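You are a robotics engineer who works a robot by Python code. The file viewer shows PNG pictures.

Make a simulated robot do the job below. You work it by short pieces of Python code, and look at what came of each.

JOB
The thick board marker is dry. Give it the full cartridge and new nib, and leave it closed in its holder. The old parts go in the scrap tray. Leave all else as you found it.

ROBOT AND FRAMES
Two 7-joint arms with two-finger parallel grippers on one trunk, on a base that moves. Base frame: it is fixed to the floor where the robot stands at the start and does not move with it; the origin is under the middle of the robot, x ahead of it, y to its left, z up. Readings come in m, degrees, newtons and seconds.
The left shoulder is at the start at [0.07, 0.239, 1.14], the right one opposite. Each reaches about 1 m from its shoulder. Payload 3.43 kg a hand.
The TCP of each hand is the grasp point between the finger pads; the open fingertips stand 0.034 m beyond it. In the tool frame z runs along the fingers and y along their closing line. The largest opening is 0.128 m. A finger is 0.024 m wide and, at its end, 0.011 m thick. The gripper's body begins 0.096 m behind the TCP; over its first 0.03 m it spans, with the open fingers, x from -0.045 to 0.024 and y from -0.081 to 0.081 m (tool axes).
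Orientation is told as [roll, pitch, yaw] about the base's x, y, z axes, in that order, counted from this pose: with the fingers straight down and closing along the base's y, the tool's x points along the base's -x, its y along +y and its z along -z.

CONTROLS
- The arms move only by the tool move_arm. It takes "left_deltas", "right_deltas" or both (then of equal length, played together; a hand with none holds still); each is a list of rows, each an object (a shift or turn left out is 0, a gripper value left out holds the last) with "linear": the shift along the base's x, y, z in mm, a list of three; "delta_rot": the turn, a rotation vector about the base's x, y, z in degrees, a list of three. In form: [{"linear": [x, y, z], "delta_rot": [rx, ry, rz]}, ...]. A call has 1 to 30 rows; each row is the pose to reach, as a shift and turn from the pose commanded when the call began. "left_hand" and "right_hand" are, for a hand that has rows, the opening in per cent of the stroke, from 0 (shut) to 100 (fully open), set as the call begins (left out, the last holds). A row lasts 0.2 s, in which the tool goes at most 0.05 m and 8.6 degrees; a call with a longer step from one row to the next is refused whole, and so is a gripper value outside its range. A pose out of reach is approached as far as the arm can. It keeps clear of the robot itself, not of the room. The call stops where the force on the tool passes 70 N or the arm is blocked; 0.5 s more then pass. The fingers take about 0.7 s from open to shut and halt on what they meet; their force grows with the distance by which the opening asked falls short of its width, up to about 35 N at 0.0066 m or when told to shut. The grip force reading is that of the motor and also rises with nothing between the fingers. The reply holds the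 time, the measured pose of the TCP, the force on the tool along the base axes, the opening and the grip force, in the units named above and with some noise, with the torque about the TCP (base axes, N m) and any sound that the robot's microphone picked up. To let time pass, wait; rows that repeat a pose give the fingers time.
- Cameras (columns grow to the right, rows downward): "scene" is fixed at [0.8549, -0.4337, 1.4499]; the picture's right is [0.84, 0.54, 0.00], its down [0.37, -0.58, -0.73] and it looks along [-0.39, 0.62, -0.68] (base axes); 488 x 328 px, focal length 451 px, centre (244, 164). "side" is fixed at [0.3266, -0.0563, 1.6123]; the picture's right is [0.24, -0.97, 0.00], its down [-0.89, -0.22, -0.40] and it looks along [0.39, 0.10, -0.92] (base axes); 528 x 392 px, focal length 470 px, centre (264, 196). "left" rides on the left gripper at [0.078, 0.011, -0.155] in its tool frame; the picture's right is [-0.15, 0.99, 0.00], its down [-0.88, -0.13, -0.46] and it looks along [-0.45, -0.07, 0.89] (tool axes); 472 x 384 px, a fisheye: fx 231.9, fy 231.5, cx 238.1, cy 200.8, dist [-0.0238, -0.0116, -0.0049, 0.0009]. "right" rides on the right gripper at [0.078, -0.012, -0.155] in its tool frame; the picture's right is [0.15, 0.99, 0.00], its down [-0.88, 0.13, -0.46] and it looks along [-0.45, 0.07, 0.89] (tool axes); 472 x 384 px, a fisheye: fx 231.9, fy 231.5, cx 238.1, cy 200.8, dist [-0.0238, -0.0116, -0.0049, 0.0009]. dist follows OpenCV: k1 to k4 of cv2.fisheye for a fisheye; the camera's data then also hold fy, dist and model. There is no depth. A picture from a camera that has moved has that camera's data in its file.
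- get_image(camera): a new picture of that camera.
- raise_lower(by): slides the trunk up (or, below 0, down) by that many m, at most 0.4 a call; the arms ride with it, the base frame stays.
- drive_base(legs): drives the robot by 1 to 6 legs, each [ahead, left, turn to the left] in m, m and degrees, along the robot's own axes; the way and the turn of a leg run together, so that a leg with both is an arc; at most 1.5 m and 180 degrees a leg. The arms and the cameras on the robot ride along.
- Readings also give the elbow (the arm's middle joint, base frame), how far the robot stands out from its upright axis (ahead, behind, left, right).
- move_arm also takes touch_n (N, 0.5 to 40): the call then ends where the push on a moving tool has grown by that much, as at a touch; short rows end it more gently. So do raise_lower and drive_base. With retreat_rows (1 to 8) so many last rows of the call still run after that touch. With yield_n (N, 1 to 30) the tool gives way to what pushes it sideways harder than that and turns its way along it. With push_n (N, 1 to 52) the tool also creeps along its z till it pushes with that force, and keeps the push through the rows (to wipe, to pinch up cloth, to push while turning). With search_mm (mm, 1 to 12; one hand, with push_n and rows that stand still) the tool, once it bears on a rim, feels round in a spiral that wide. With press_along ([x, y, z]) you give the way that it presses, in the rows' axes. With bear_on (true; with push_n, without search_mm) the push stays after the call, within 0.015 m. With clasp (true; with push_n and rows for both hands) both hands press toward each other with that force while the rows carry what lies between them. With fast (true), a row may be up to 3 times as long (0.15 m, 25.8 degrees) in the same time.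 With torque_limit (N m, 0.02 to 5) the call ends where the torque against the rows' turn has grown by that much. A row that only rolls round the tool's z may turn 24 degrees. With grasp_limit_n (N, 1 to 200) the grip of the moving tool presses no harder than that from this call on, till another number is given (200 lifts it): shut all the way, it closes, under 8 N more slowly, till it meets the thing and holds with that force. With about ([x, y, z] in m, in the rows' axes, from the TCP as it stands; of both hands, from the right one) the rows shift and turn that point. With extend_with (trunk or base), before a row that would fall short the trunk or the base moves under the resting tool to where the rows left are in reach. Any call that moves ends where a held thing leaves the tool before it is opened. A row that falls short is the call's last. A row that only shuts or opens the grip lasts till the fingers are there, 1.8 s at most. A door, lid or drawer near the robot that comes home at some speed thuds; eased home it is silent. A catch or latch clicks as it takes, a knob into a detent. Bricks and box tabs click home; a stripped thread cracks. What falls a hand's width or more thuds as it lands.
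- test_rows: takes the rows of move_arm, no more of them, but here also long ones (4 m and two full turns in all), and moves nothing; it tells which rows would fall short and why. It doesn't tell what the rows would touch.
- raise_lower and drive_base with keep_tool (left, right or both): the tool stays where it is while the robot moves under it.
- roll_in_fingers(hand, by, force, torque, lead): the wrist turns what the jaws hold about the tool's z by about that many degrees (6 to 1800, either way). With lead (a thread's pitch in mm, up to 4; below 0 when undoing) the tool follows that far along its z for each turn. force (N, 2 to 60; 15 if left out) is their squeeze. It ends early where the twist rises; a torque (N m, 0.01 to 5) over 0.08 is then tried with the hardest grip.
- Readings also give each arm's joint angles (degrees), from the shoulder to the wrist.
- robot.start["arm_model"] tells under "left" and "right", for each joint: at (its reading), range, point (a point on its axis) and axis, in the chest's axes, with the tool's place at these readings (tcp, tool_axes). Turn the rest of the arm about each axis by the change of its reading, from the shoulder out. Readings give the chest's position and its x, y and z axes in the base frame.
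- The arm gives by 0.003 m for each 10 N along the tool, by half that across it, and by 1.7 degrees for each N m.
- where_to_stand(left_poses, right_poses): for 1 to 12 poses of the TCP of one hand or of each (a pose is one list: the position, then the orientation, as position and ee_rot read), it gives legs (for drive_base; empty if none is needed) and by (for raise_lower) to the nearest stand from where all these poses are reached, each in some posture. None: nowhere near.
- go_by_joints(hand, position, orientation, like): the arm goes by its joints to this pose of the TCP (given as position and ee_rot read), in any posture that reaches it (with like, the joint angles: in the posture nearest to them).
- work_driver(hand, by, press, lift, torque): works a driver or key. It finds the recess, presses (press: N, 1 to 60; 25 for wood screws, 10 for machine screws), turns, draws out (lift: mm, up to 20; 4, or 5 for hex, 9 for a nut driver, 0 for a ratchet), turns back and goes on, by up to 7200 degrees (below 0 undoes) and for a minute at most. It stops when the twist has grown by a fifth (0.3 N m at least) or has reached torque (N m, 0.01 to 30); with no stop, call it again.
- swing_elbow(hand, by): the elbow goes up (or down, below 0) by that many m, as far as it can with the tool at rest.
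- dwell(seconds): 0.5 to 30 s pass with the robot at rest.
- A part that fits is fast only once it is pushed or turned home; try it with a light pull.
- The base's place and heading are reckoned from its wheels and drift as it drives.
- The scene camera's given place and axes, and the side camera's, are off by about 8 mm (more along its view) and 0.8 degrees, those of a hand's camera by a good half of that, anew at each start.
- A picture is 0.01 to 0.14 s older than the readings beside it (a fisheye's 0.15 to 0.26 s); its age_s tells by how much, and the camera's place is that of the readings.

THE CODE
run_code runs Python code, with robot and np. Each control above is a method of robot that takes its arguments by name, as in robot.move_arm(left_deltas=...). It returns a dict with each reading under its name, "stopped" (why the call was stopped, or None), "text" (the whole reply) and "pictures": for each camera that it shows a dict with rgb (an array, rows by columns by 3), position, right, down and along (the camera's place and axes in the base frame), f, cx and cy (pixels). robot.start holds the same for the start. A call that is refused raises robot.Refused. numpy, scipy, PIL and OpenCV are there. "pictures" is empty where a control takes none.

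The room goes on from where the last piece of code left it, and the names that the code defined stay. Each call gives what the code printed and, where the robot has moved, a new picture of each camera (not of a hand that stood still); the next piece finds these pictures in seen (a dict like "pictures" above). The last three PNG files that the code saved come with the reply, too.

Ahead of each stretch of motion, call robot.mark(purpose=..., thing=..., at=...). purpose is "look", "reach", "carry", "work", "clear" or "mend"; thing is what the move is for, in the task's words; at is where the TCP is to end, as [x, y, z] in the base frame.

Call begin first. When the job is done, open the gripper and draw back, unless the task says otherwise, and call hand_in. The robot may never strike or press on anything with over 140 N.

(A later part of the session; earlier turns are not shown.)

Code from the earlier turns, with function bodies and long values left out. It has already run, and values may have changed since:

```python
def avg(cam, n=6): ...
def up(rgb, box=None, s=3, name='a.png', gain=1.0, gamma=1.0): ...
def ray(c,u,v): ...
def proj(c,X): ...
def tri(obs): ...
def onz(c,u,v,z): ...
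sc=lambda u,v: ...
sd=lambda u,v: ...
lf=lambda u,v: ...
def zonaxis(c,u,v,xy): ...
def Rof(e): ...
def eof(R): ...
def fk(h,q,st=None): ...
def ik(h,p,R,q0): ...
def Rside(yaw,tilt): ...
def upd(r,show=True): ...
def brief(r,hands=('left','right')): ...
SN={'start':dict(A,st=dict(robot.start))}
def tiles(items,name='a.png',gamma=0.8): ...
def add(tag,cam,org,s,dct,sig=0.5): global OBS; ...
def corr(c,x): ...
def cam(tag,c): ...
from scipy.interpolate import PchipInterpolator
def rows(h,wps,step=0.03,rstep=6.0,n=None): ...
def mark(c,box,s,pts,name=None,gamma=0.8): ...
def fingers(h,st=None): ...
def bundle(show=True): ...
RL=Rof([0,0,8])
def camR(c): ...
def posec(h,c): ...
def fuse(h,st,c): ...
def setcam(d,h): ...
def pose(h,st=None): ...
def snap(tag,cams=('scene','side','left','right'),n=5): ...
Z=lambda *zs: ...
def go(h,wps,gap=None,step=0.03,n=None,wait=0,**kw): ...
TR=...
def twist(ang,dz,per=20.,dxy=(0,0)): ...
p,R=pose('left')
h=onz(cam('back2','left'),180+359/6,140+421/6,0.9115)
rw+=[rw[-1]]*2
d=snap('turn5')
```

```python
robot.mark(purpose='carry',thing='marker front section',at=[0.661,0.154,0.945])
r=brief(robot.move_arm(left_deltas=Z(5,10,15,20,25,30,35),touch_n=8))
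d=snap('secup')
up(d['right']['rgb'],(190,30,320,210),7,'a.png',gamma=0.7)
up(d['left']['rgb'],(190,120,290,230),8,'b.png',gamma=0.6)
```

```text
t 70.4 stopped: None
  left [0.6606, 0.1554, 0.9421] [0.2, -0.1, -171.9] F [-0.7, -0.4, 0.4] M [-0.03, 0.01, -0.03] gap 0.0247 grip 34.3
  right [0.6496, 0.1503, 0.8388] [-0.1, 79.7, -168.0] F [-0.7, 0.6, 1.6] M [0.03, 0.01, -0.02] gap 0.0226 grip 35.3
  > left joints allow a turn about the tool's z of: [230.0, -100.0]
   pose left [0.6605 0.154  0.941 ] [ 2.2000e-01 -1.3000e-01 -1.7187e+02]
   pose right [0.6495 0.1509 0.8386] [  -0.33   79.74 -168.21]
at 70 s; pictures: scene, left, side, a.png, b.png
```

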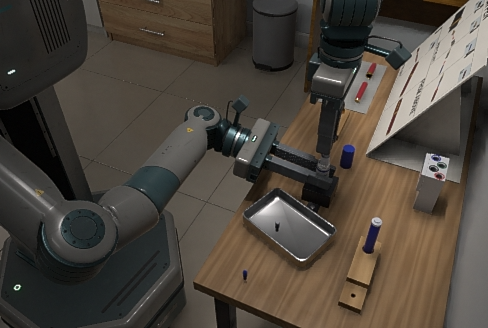

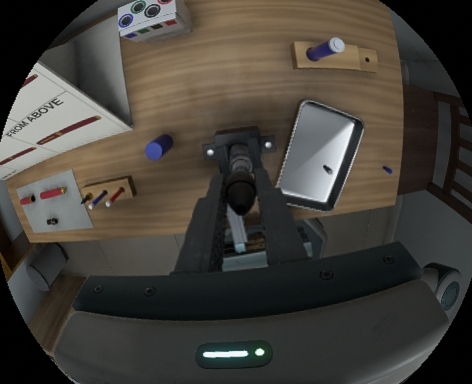

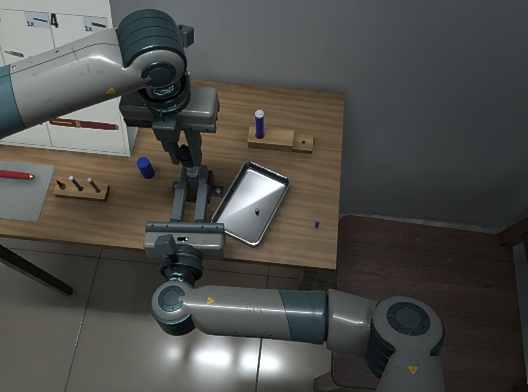

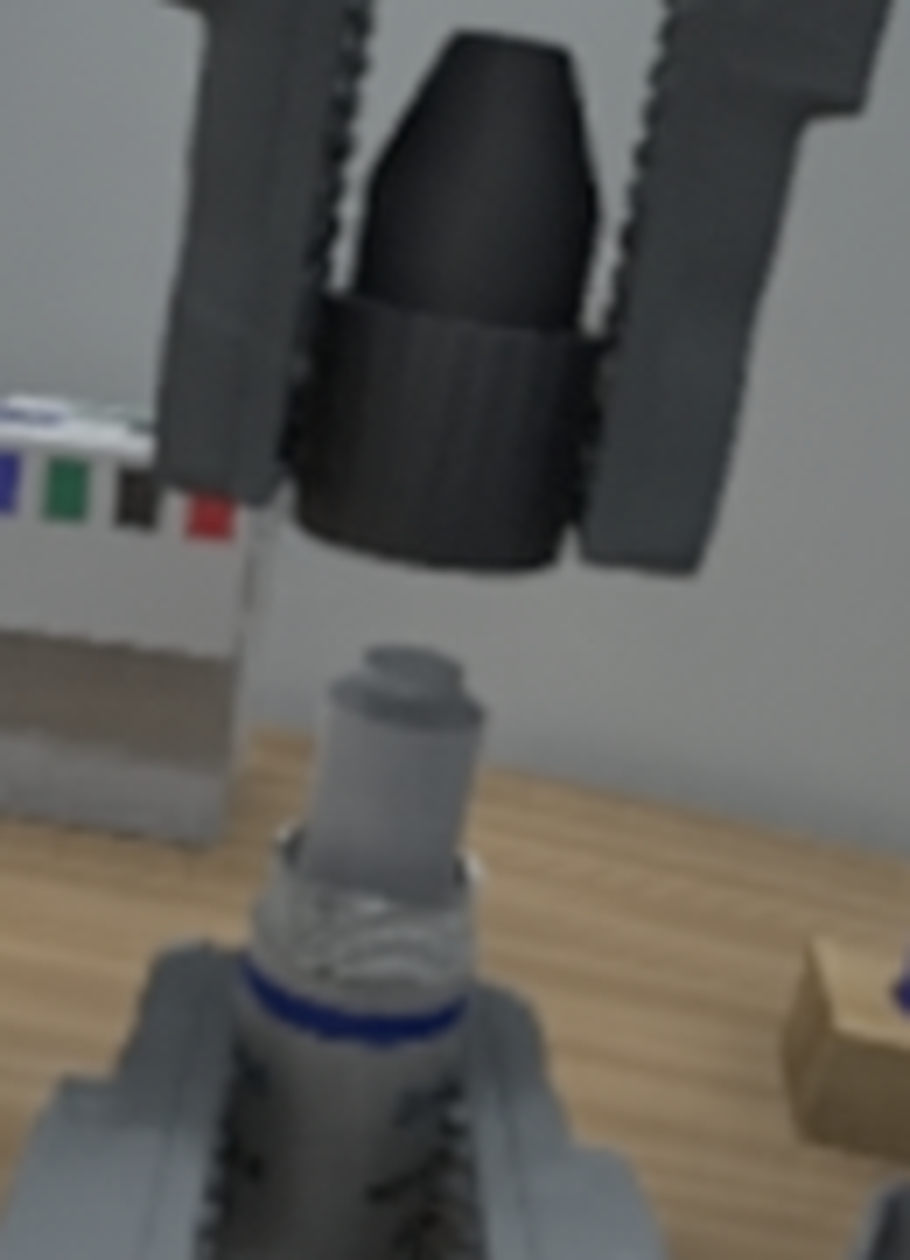

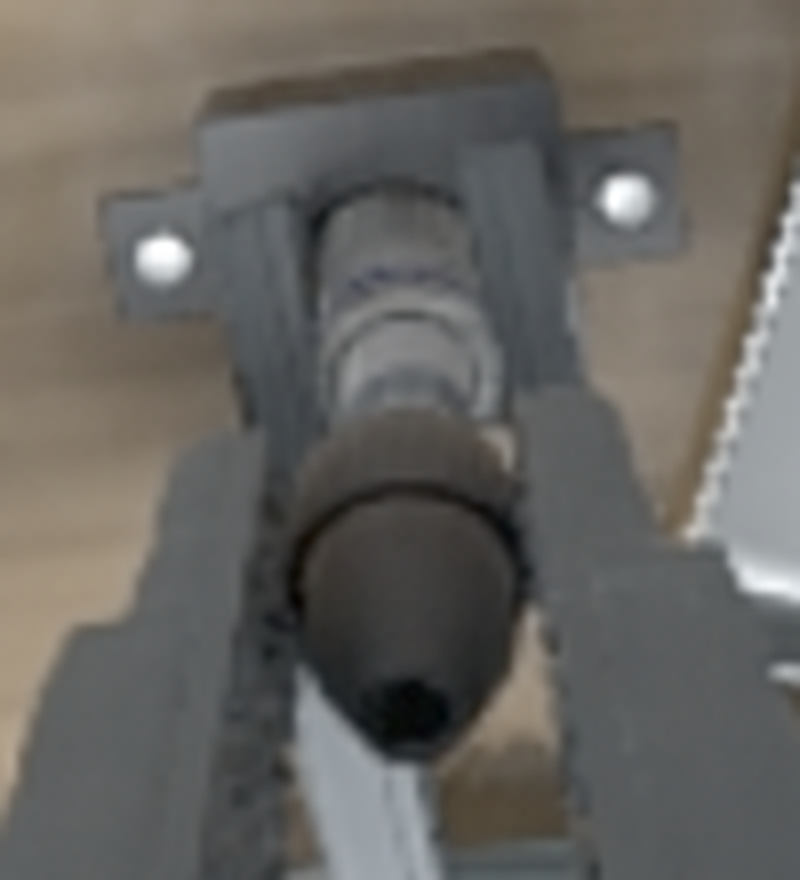

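```python
c=cam('secup','right'); mxy=np.array([0.6616,0.154])
for nm,a,b in [('secbot',(296,517),(561,555)),('nozzle',(364,656),(466,668)),('shoulder',(329,692),(486,712)),('cartlow',(298,865),(452,888)),('mouth',(277,845),(481,872)),('barrelshoulder',(254,915),(474,945))]:
    X,Y=[zonaxis(c,190+u/7,30+v/7,mxy) for u,v in(a,b)]; print(nm,np.linalg.norm(X-Y).round(4),(X+Y)/2)
add('secup','left',(190,120),8,{'screwL':(163,258),'screwR':(626,199)})
def rowsy(h,wps,step=0.03,rstep=17.,n=None):
    """way points (p, yaw change) with the tool upright"""
    p0,_=pose(h); Ps=np.array([p0]+[w[0] for w in wps],float); Y=np.array([0]+[w[1] for w in wps],float)
    seg=[max(np.linalg.norm(Ps[i+1]-Ps[i])/step,abs(Y[i+1]-Y[i])/rstep,0.05) for i in range(len(wps))]
    T=np.r_[0,np.cumsum(seg)]; n=n or int(min(30,max(2,np.ceil(T[-1]*1.25)+1)))
    u=np.arange(1,n+1)/n; s=(0.5*u+0.5*(3*u**2-2*u**3))*T[-1]
    X=PchipInterpolator(T,np.c_[(Ps-p0)*1000,Y])(s)
    return [dict(linear=x[:3].round(2).tolist(),delta_rot=[0,0,round(x[3],2)]) for x in X]
SECP=np.array([0.620,0.248])
rw=rowsy('left',[((0.645,0.20,0.945),-90),((*SECP,0.89),-180),((*SECP,0.824),-180)])
robot.mark(purpose='carry',thing='marker front section',at=[*SECP,0.817])
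r=brief(robot.move_arm(left_deltas=rw))
r=brief(robot.move_arm(left_deltas=Z(-2,-4,-5.5,-7,-8.5,-10,-11.5,-13),touch_n=2.5))
d=snap('secdown')
up(d['right']['rgb'],(40,60,360,280),4,'a.png',gamma=0.7)
up(d['left']['rgb'],(40,100,320,300),5,'b.png',gamma=0.7)
```

```text
secbot 0.0243 [0.66065 0.1538  0.90365]
nozzle 0.0097 [0.6616 0.1531 0.8908]
shoulder 0.015 [0.66135 0.1531  0.8867 ]
cartlow 0.0156 [0.6613 0.1532 0.8677]
mouth 0.0204 [0.66105 0.1531  0.8699 ]
barrelshoulder 0.0226 [0.66085 0.15335 0.8617 ]
Traceback (most recent call last):
  File "code34", line 17, in <module>
    r=brief(robot.move_arm(left_deltas=rw))
            ~~~~~~~~~~~~~~^^^^^^^^^^^^^^^^
Refused: row 2 steps farther than a row can; nothing moved
at 70 s; pictures: scene, side
```

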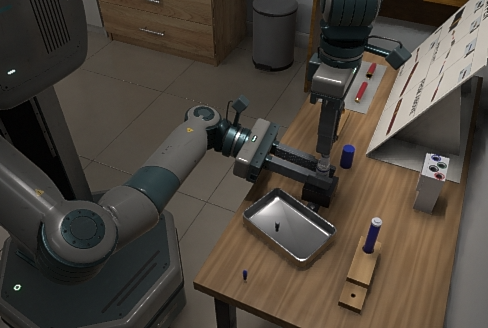

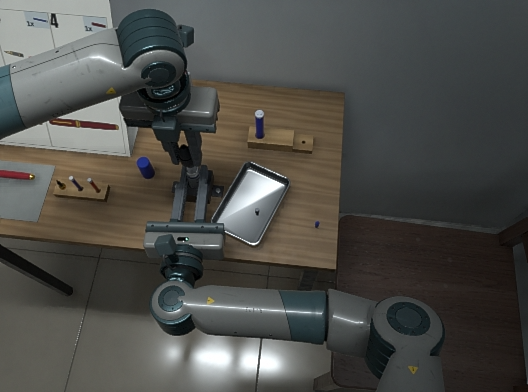

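```python
def rowst(h,pts,yaw,step=0.03,n=None,frac=1.0):
    """smooth shift through pts, with an even turn about the upright"""
    base=rows(h,[(p,None) for p in pts],step)
    n=n or max(len(base),int(np.ceil(abs(yaw)/8.3/frac)))
    rw=rows(h,[(p,None) for p in pts],step,n=n)
    for i,x in enumerate(rw): x['delta_rot']=[0,0,round(yaw*min(1,(i+1)/(n*frac)),3)]
    return rw
SECP=np.array([0.603,0.250])
rw=rowst('left',[(0.640,0.205,0.943),(*SECP,0.89),(*SECP,0.824)],-90)
robot.mark(purpose='carry',thing='marker front section',at=[*SECP,0.817])
r=brief(robot.move_arm(left_deltas=rw))
r=brief(robot.move_arm(left_deltas=Z(-2,-4,-5.5,-7,-8.5,-10,-11.5,-13),touch_n=2.5))
d=snap('secdown')
up(d['right']['rgb'],(20,60,340,300),4,'a.png',gamma=0.7)
up(d['left']['rgb'],(130,20,370,260),5,'b.png',gamma=0.7)
```

```text
t 73.2 stopped: None
  left [0.6018, 0.2509, 0.8234] [0.4, -0.2, 98.2] F [-0.3, 0.6, -0.1] M [0.0, 0.03, 0.01] gap 0.0247 grip 34.5
  right [0.6495, 0.1504, 0.8388] [-0.1, 79.7, -168.0] F [0.0, -0.6, 1.0] M [0.02, 0.03, 0.04] gap 0.0226 grip 35.2
  > left joints allow a turn about the tool's z of: [140.0, -200.0]
t 75.1 stopped: stopped in row 7 (left hand): the force on the tool changed by as much as was asked; the commanded pose now lies on the row's line, as far along as the tool got
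  left [0.6034, 0.2501, 0.816] [0.4, -0.1, 98.2] F [-1.1, 0.3, 0.8] M [-0.07, 0.03, -0.01] gap 0.0247 grip 35.6
  right [0.6494, 0.1503, 0.8388] [-0.1, 79.7, -168.0] F [-0.7, 0.3, 0.3] M [0.01, 0.04, -0.03] gap 0.0226 grip 35.0
  > left joints allow a turn about the tool's z of: [140.0, -200.0]
   pose left [0.6027 0.2506 0.8156] [ 0.39 -0.13 98.19]
   pose right [0.6493 0.1509 0.8386] [  -0.33   79.73 -168.21]
at 75 s; pictures: scene, left, side, a.png, b.png
```

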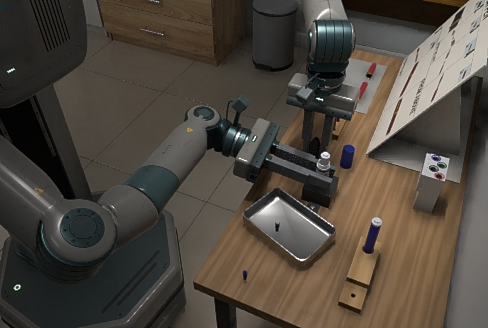

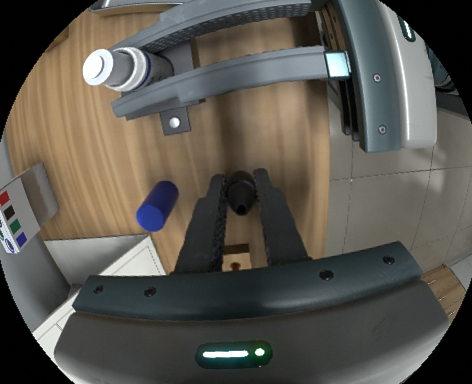

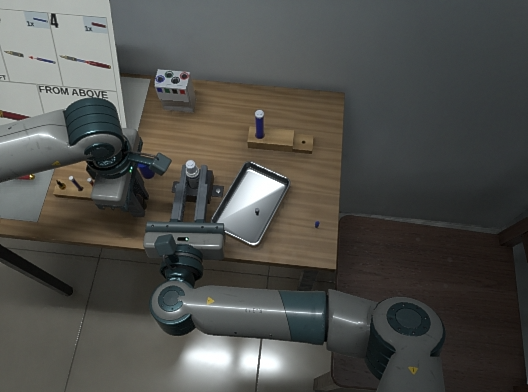

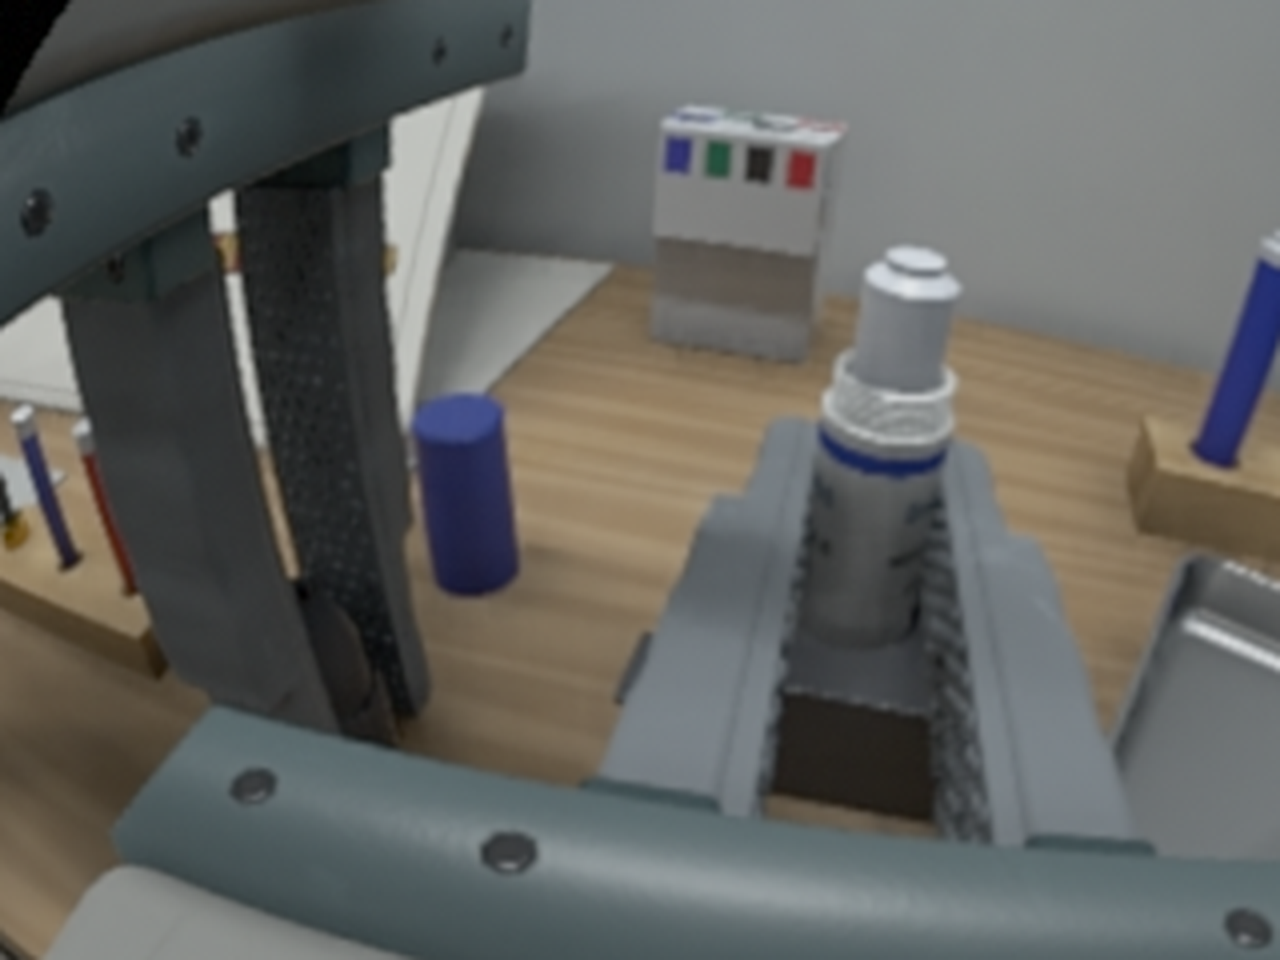

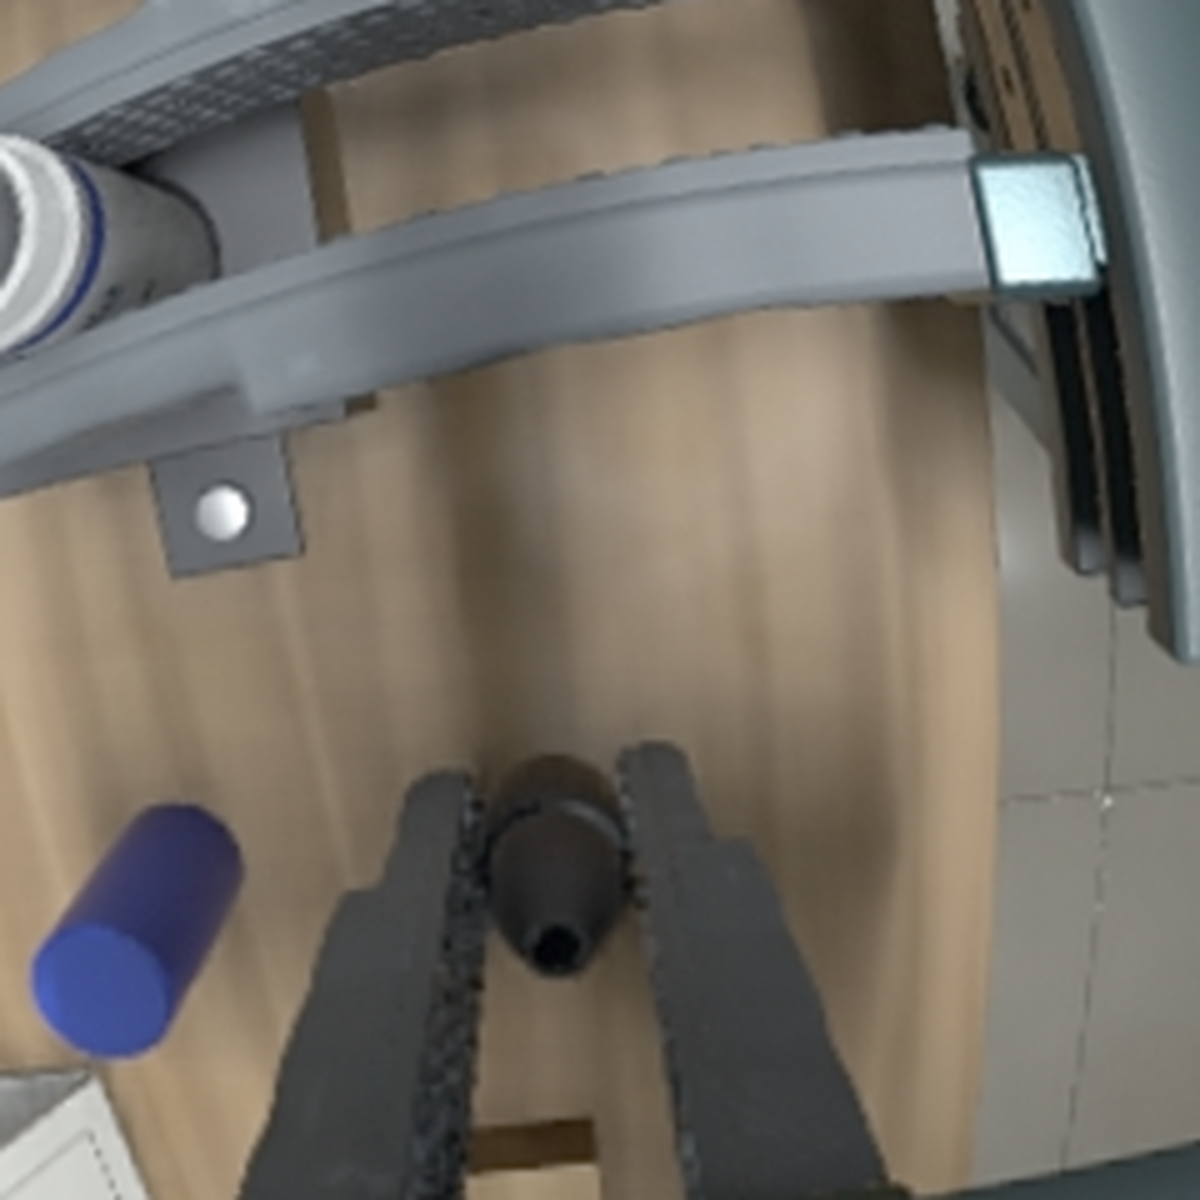

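```python
SECPARK=pose('left')
add('secdown','left',(130,20),5,{'screwL':(223,512)})
add('secdown','right',(20,60),4,{'L:s4':(35,212),'L:s3':(189,135),'L:s2':(439,50),'L:s1':(506,35)})
up(d['left']['rgb'],(70,30,190,120),8,'c.png',gamma=0.8)
CX=np.array([0.6613,0.1533])
robot.mark(purpose='clear',thing='marker front section',at=[0.6027,0.2506,0.87])
r=go('left',[((0.6027,0.2506,0.872),None)],gap=0.036,wait=2,n=2)
robot.mark(purpose='reach',thing='old cartridge',at=[*CX,0.906])
r=go('left',[((0.63,0.205,0.94),Rof([0,0,60])),((*CX,0.945),Rof([0,0,18])),((*CX,0.918),RL)],n=15)
d=snap('oldover')
mark(cam('oldover','right'),(180,60,330,200),6,fingers('left'),'a.png',gamma=0.7)
p,R=pose('left')
mark(cam('oldover','left'),(180,130,300,250),7,[p+R[:,2]*(p[2]-z) for z in (.891,.870)],'b.png',gamma=0.6)
```

```text
t 76.7 stopped: None
  left [0.6044, 0.2528, 0.8723] [0.4, -0.1, 98.1] F [0.4, -0.1, -0.2] M [0.01, -0.04, 0.01] gap 0.0358 grip 0.0
  right [0.6495, 0.1504, 0.8388] [0.0, 79.7, -167.9] F [0.6, -0.5, 1.0] M [0.04, 0.01, -0.03] gap 0.0226 grip 35.5
  > left joints allow a turn about the tool's z of: [140.0, -190.0]
t 80.3 stopped: None
  left [0.6602, 0.1525, 0.9197] [-0.3, 0.0, 8.0] F [0.7, -0.2, 0.2] M [-0.03, -0.01, 0.0] gap 0.0358 grip 0.1
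  right [0.6495, 0.1504, 0.8388] [0.0, 79.7, -167.9] F [0.0, 0.3, 0.5] M [-0.01, 0.02, 0.0] gap 0.0226 grip 35.2
  > left joints allow a turn about the tool's z of: [50.0, -280.0]
   pose left [0.6611 0.1532 0.9188] [-0.26  0.01  7.99]
   pose right [0.6494 0.151  0.8386] [  -0.23   79.74 -168.11]
at 80 s; pictures: scene, left, side, c.png, a.png, b.png
```

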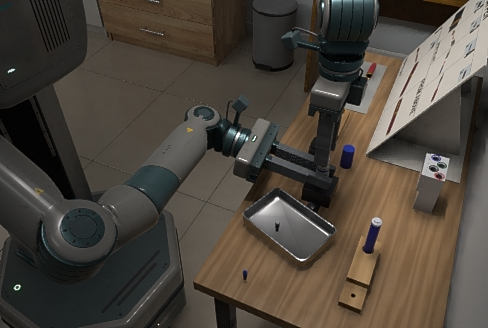

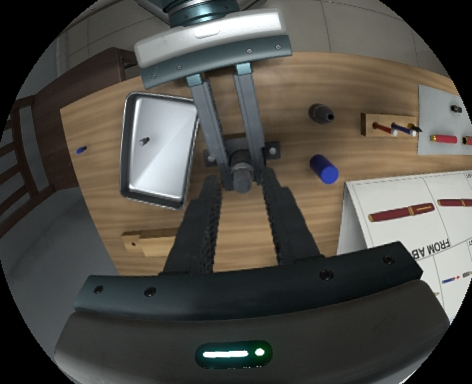

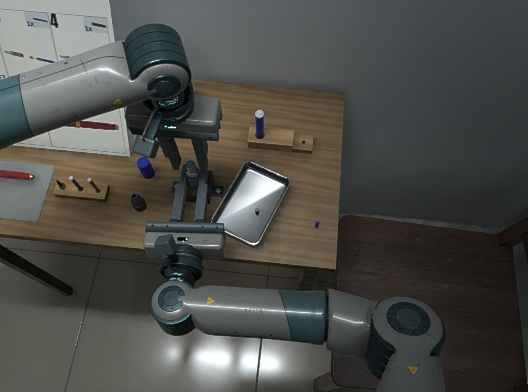

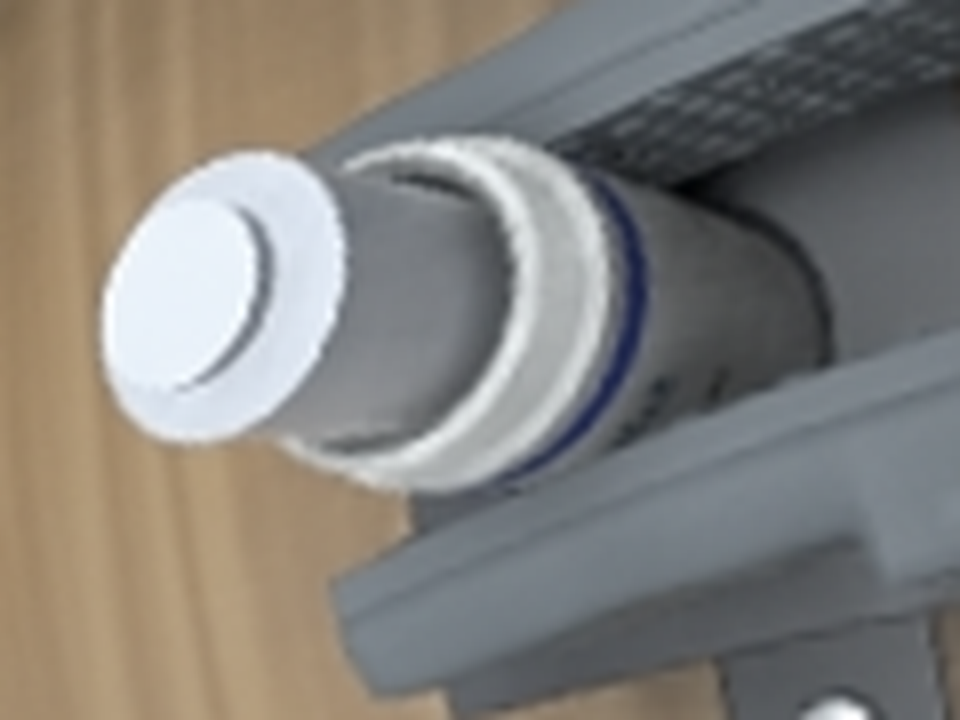

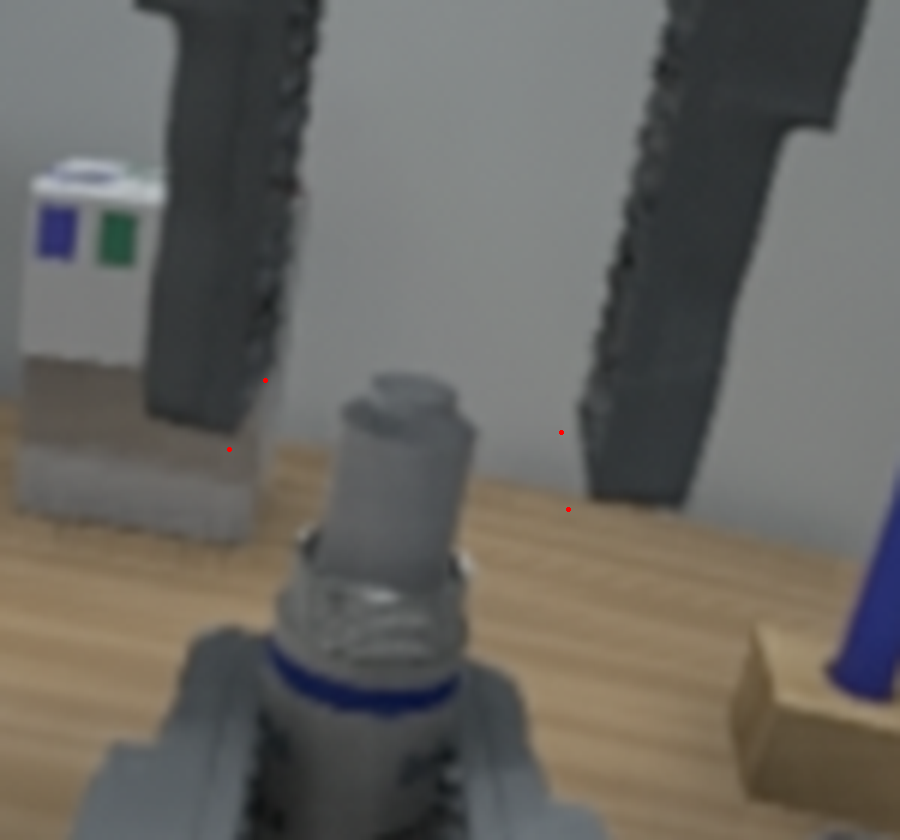

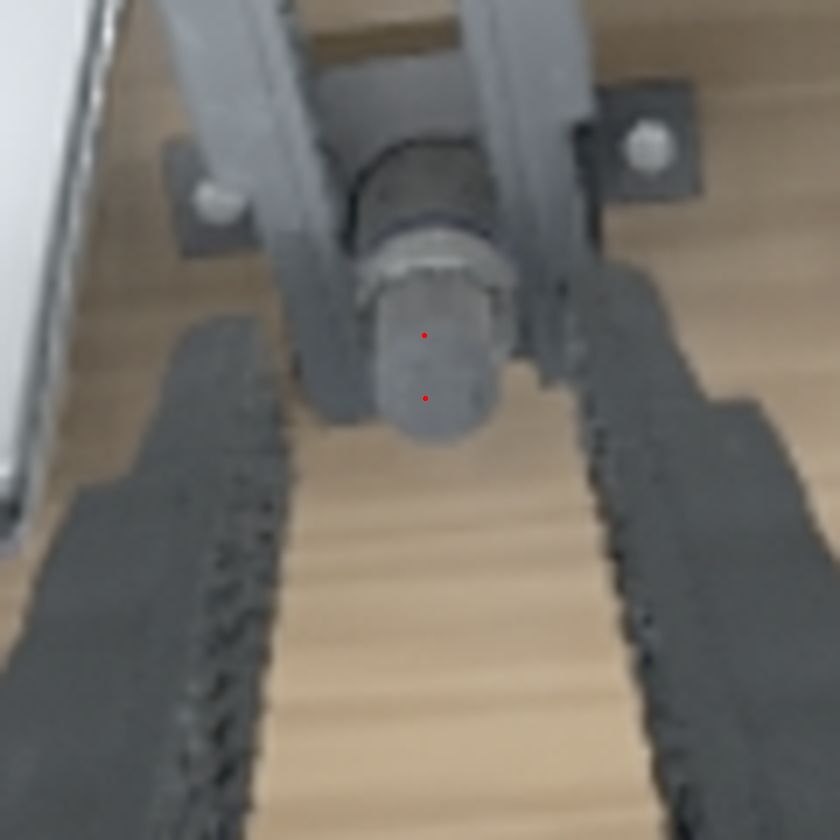

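```python
print(tri([(cam('secdown','left'),70+182/8,30+295/8),(cam('secdown','right'),20+917/4,60+257/4)]))
r=brief(robot.move_arm(left_deltas=[dict(linear=[0,0.6,-7]),dict(linear=[0,0.8,-12.5])],left_hand=20),('left',))
robot.mark(purpose='work',thing='old cartridge',at=[*CX,1.006])
r=brief(robot.move_arm(left_deltas=Z(0),left_hand=0,grasp_limit_n=20))
d=snap('oldheld')
r=brief(robot.move_arm(left_deltas=Z(5,10,15),touch_n=25))
if not r['stopped'] and abs(r['left_contact_force'][2])<6:
    r=brief(robot.move_arm(left_deltas=Z(10,25,42,59,74,85)))
d=snap('oldout')
tiles([(SN['oldheld']['right'],(190,0,330,200),5),(d['right'],(190,0,330,200),5)],'a.png',0.7)
tiles([(SN['oldheld']['left'],(200,120,280,220),8),(d['left'],(200,120,280,220),8)],'b.png',0.6)
```

```text
(array([0.6599, 0.1539, 0.8909]), [0.0011, 0.0011])
t 81.2 stopped: None
  left [0.66, 0.1522, 0.9058] [-0.3, 0.1, 8.0] F [0.1, -0.9, -0.7] M [0.0, 0.01, 0.03] gap 0.0256 grip 0.0
  > left joints allow a turn about the tool's z of: [50.0, -280.0]
t 82.2 stopped: None
  left [0.6597, 0.1525, 0.9055] [-0.2, -0.3, 7.9] F [0.8, 1.3, 0.0] M [0.02, -0.05, -0.04] gap 0.0146 grip 20.4
  right [0.6495, 0.1502, 0.8388] [-0.2, 79.8, -168.0] F [0.0, -0.2, 0.5] M [0.01, -0.05, 0.01] gap 0.0226 grip 35.5
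  > left_mean force: [-0.16, -0.13, 0.25]
  > right_mean force: [-0.05, -0.2, 0.48]
  > left joints allow a turn about the tool's z of: [50.0, -280.0]
   pose left [0.6605 0.1528 0.9055] [-0.16 -0.27  7.87]
   pose right [0.6494 0.1509 0.8386] [  -0.42   79.83 -168.23]
t 83.3 stopped: None
  left [0.6616, 0.1526, 0.9209] [-0.1, -0.2, 7.9] F [-0.4, 0.3, -0.5] M [0.06, 0.06, -0.01] gap 0.0146 grip 20.2
  right [0.6497, 0.1503, 0.8388] [0.2, 79.8, -167.8] F [0.2, -0.1, 0.4] M [-0.01, 0.0, -0.01] gap 0.0226 grip 35.1
  > left joints allow a turn about the tool's z of: [50.0, -280.0]
t 85.1 stopped: None
  left [0.6611, 0.1534, 1.0043] [-0.3, -0.3, 7.9] F [-0.5, 0.7, 0.7] M [0.01, 0.02, -0.02] gap 0.0144 grip 20.7
  right [0.6495, 0.1505, 0.8388] [-0.1, 79.7, -168.0] F [0.5, -0.3, 1.2] M [-0.03, -0.07, -0.03] gap 0.0226 grip 35.6
  > left joints allow a turn about the tool's z of: [50.0, -280.0]
   pose left [0.6609 0.1541 1.0046] [-0.24 -0.29  7.91]
   pose right [0.6494 0.1511 0.8386] [  -0.33   79.74 -168.2 ]
at 85 s; pictures: scene, left, side, a.png, b.png
```

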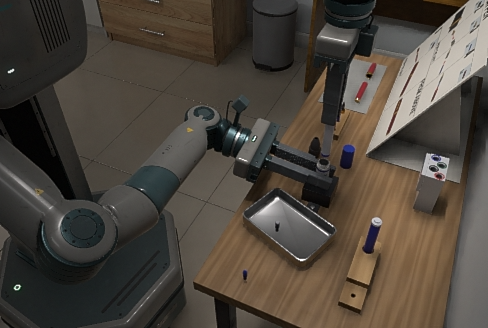

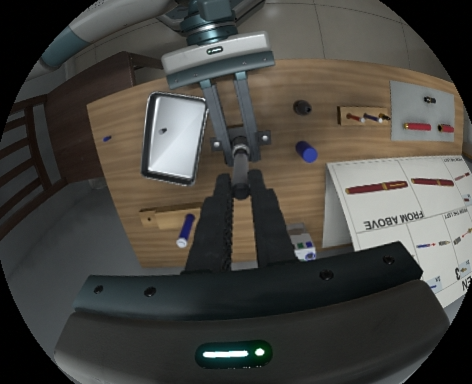

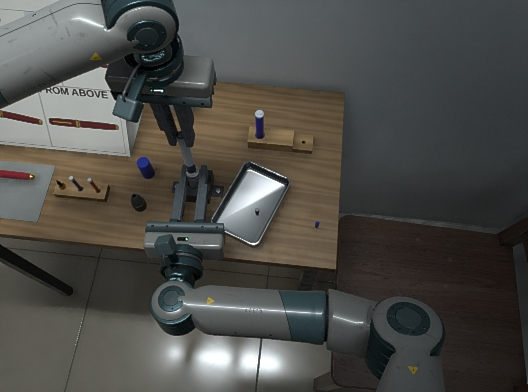

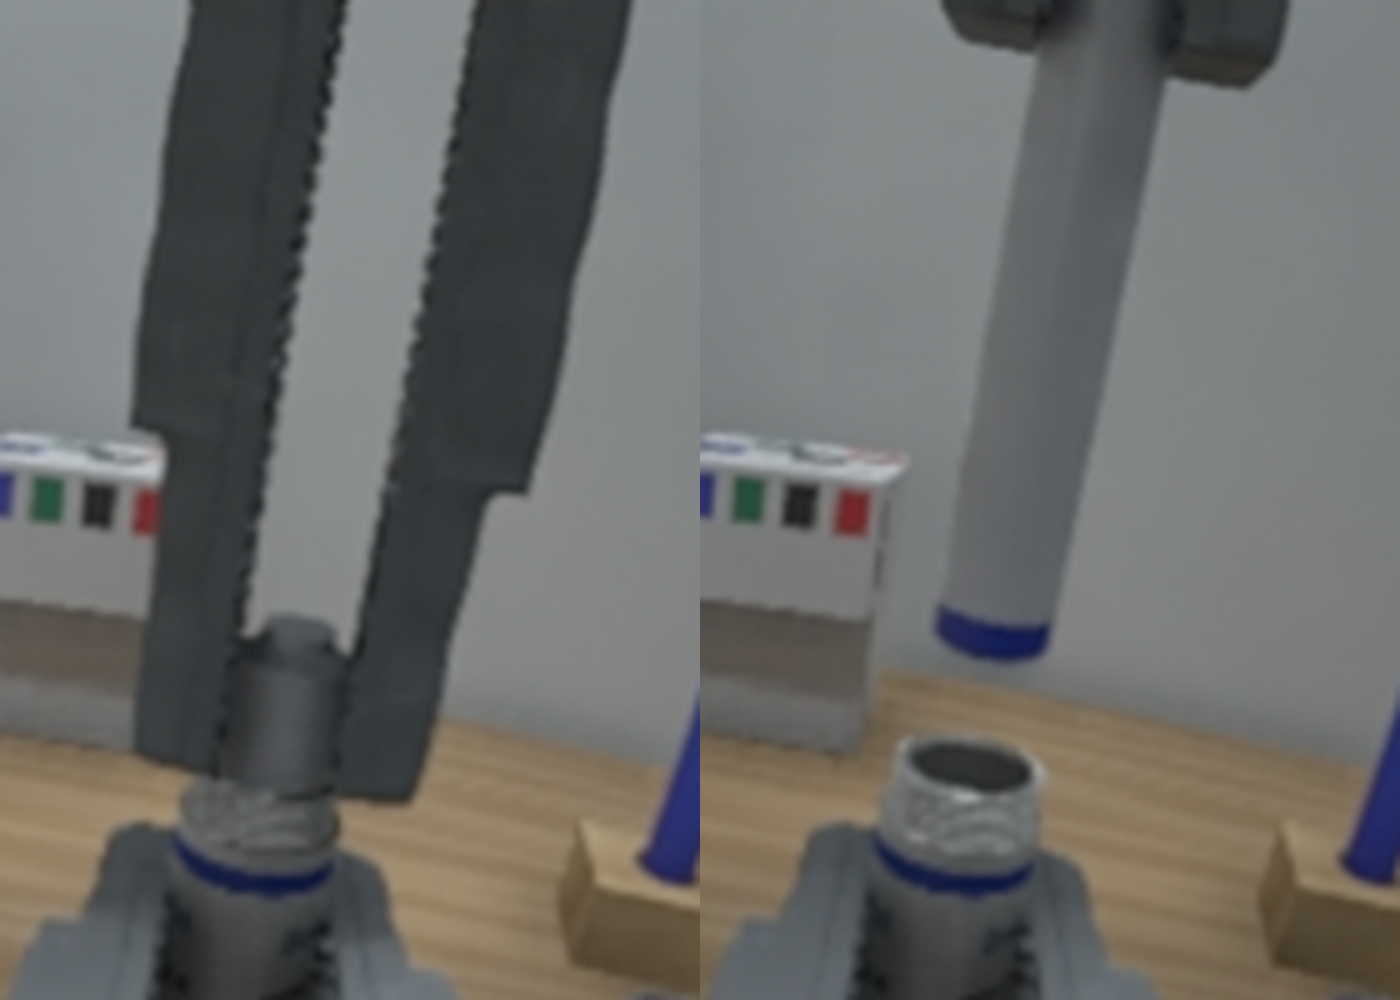

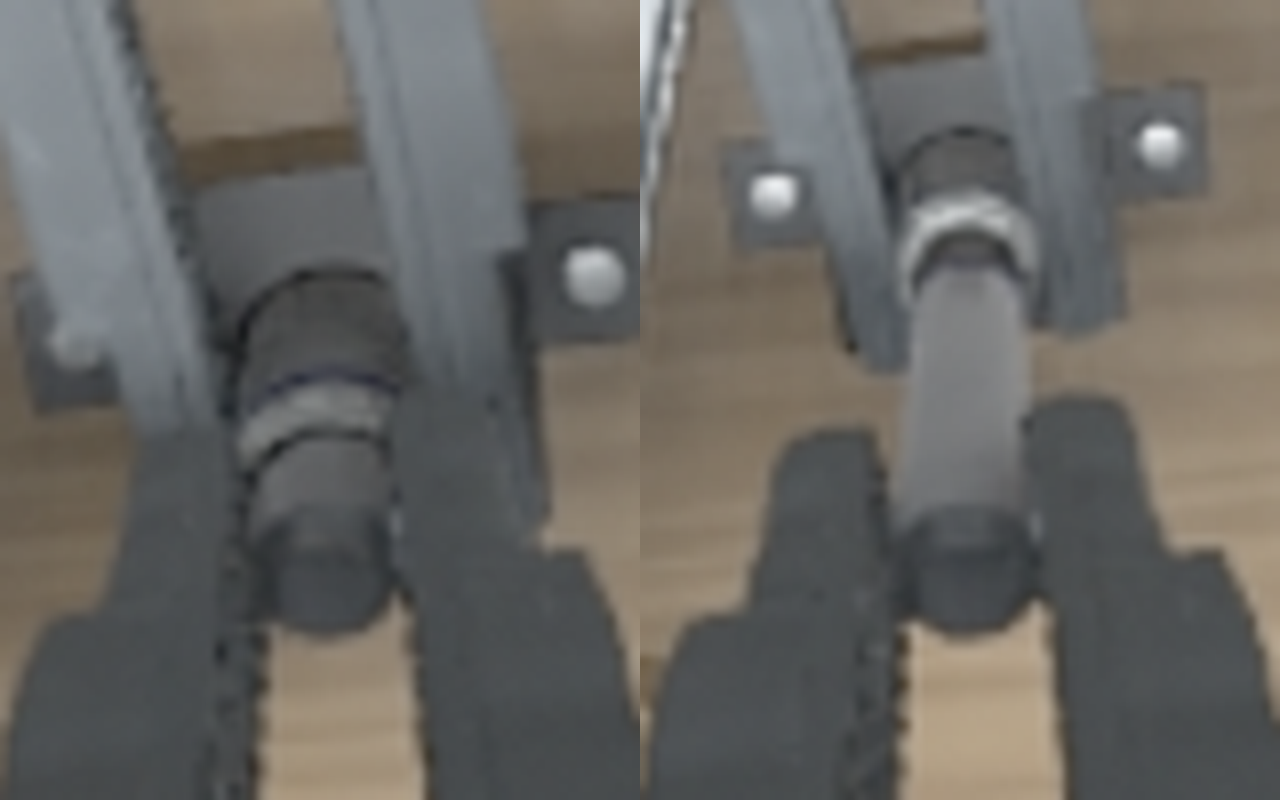

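```python
c=cam('oldout','right'); mxy=np.array([0.6608,0.154])
for nm,a,b in [('bottom',(936,632),(1047,645)),('mouth out',(893,760),(1048,780)),('mouth in',(909,758),(1034,773))]:
    X,Y=[zonaxis(c,190+(u-700)/5,v/5,mxy) for u,v in(a,b)]; print(nm,np.linalg.norm(X-Y).round(4),(X+Y)/2)
ya=-13.5; u=np.array([np.cos(np.radians(ya)),np.sin(np.radians(ya)),0]); nn=np.array([-u[1],u[0],0]); ez=np.array([0,0,1.])
B=np.r_[np.mean(TR,0)[:2],0.781]+0.012*nn-0.052*u
def lay(th,ph,dz=0):
    t,f=np.radians([th,ph])
    G=B+ez*(0.0075*np.sin(t)+dz)+0.0895*(np.sin(t)*u+np.cos(t)*ez)
    return G+0.026*(np.sin(f)*u+np.cos(f)*ez),Rof([0,ph,ya])
p1,R1=lay(25,25,0.003); print(p1)
wps=[((0.662,0.095,0.995),Rof([0,8,-2])),(p1+[0,0.002,0.045],Rof([0,22,-12])),(p1,R1)]
print(robot.test_rows(left_deltas=rows('left',wps+[lay(55,12),lay(82,0)]))['text'])
robot.mark(purpose='carry',thing='old cartridge',at=lay(82,0)[0].round(3).tolist())
r=go('left',wps)
d=snap('oldtray')
up(d['scene']['rgb'],(230,150,400,290),7,'a.png',gamma=0.7)
up(d['left']['rgb'],(130,80,370,280),5,'b.png',gamma=0.7)
```

```text
bottom 0.0147 [0.66055 0.15345 0.8888 ]
mouth out 0.0218 [0.66015 0.15305 0.8693 ]
mouth in 0.0175 [0.6604  0.15305 0.86985]
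[0.65240183 0.05678757 0.89184819]
every row is in reach
t 88.0 stopped: None
  left [0.6535, 0.0531, 0.8939] [0.0, 25.2, -13.5] F [0.4, 0.6, 2.0] M [0.03, 0.02, 0.02] gap 0.0148 grip 20.1
  right [0.6496, 0.15, 0.8388] [-0.4, 79.8, -168.2] F [0.1, 0.7, 1.1] M [0.02, -0.01, -0.01] gap 0.0226 grip 35.5
  > left joints allow a turn about the tool's z of: [30.0, -330.0]
   pose left [0.6531 0.0534 0.8933] [ 2.000e-02  2.521e+01 -1.351e+01]
   pose right [0.6495 0.1506 0.8386] [  -0.62   79.82 -168.42]
at 88 s; pictures: scene, left, side, a.png, b.png
```

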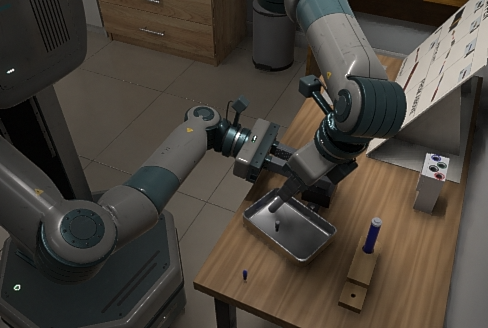

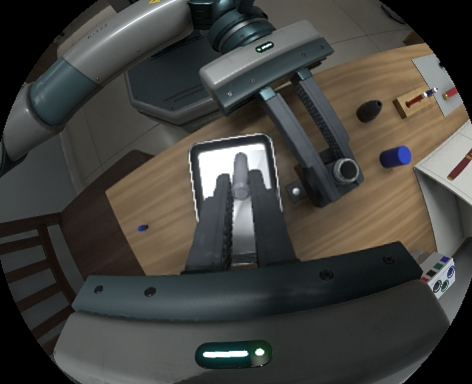

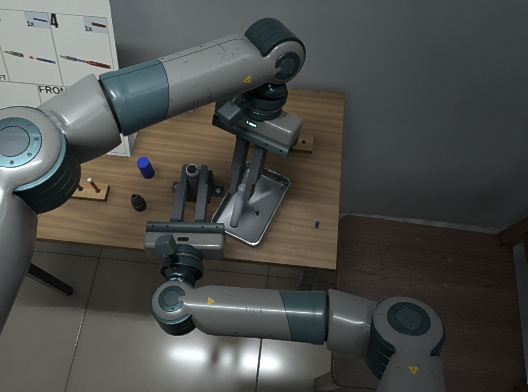

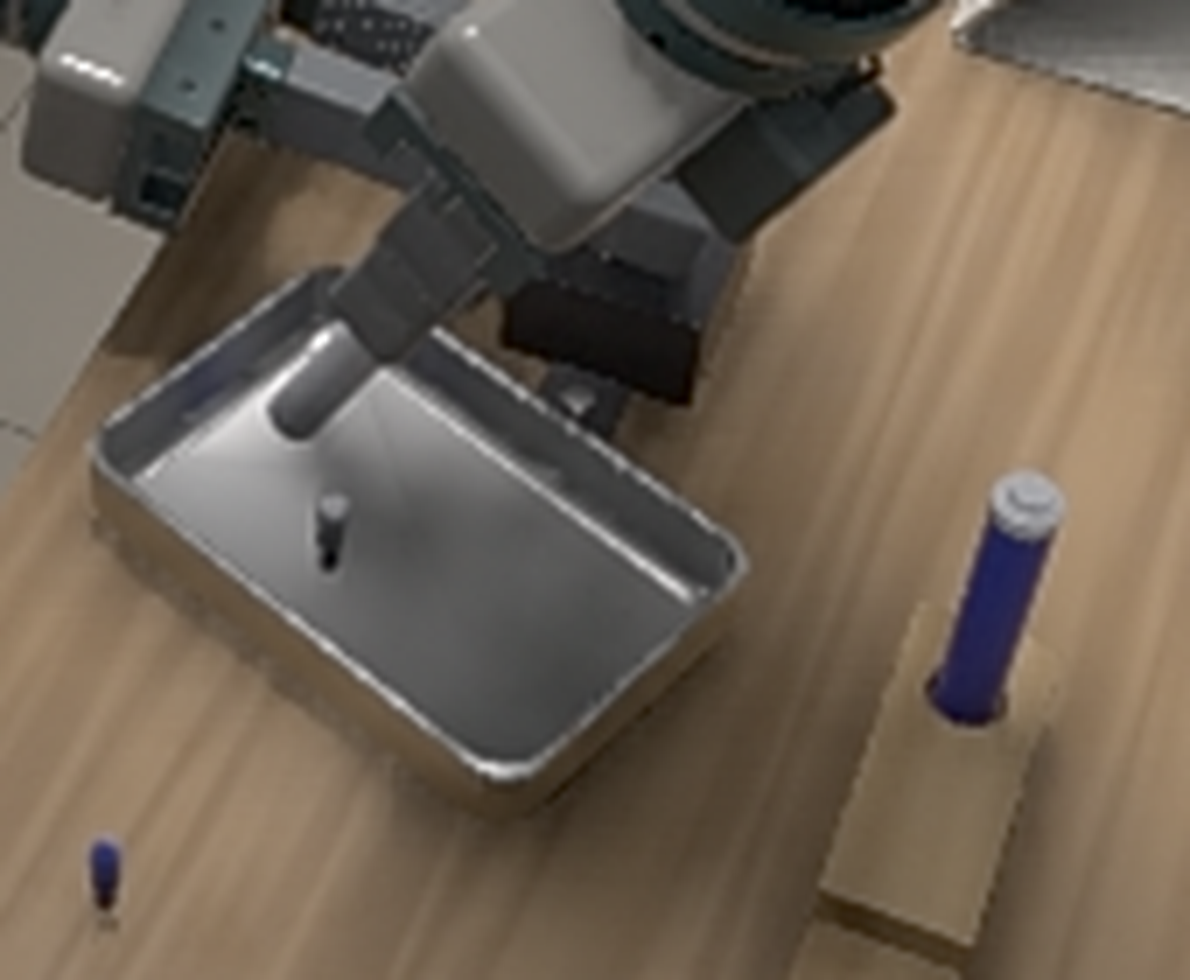

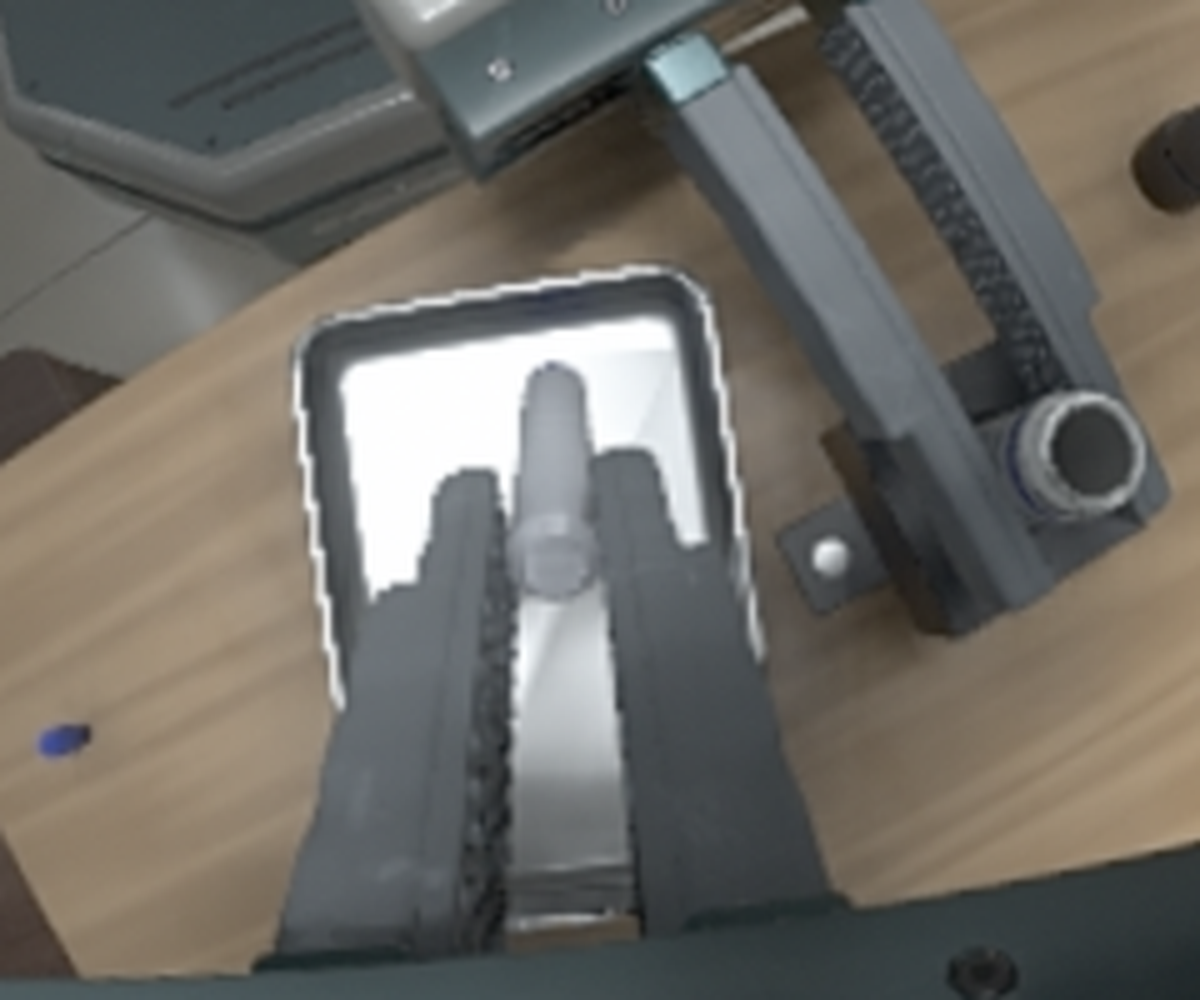

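```python
wps=[lay(th,ph,0.001) for th,ph in [(35,21),(48,15),(62,9),(74,3),(83,0)]]
r=go('left',wps,n=12,wait=1,grasp_limit_n=5,touch_n=10)
d=snap('oldlaid')
up(d['scene']['rgb'],(230,150,400,290),6,'a.png',gamma=0.7)
up(d['left']['rgb'],(130,40,370,280),4,'b.png',gamma=0.7)
up(d['right']['rgb'],(270,110,450,300),5,'c.png',gamma=0.7)
```

```text
t 92.4 stopped: None
  left [0.6911, 0.0494, 0.8245] [-0.1, -0.1, -13.5] F [0.0, 0.0, 0.4] M [0.02, 0.09, 0.01] gap 0.0152 grip 4.7
  right [0.6496, 0.15, 0.8388] [-0.2, 79.9, -168.1] F [-0.2, 0.6, 0.4] M [0.01, 0.01, 0.02] gap 0.0226 grip 34.9
  > left joints allow a turn about the tool's z of: [30.0, -310.0]
   pose left [0.6911 0.0501 0.8247] [ -0.1   -0.05 -13.48]
   pose right [0.6495 0.1506 0.8385] [  -0.43   79.88 -168.31]
at 92 s; pictures: scene, left, side, a.png, b.png, c.png
```

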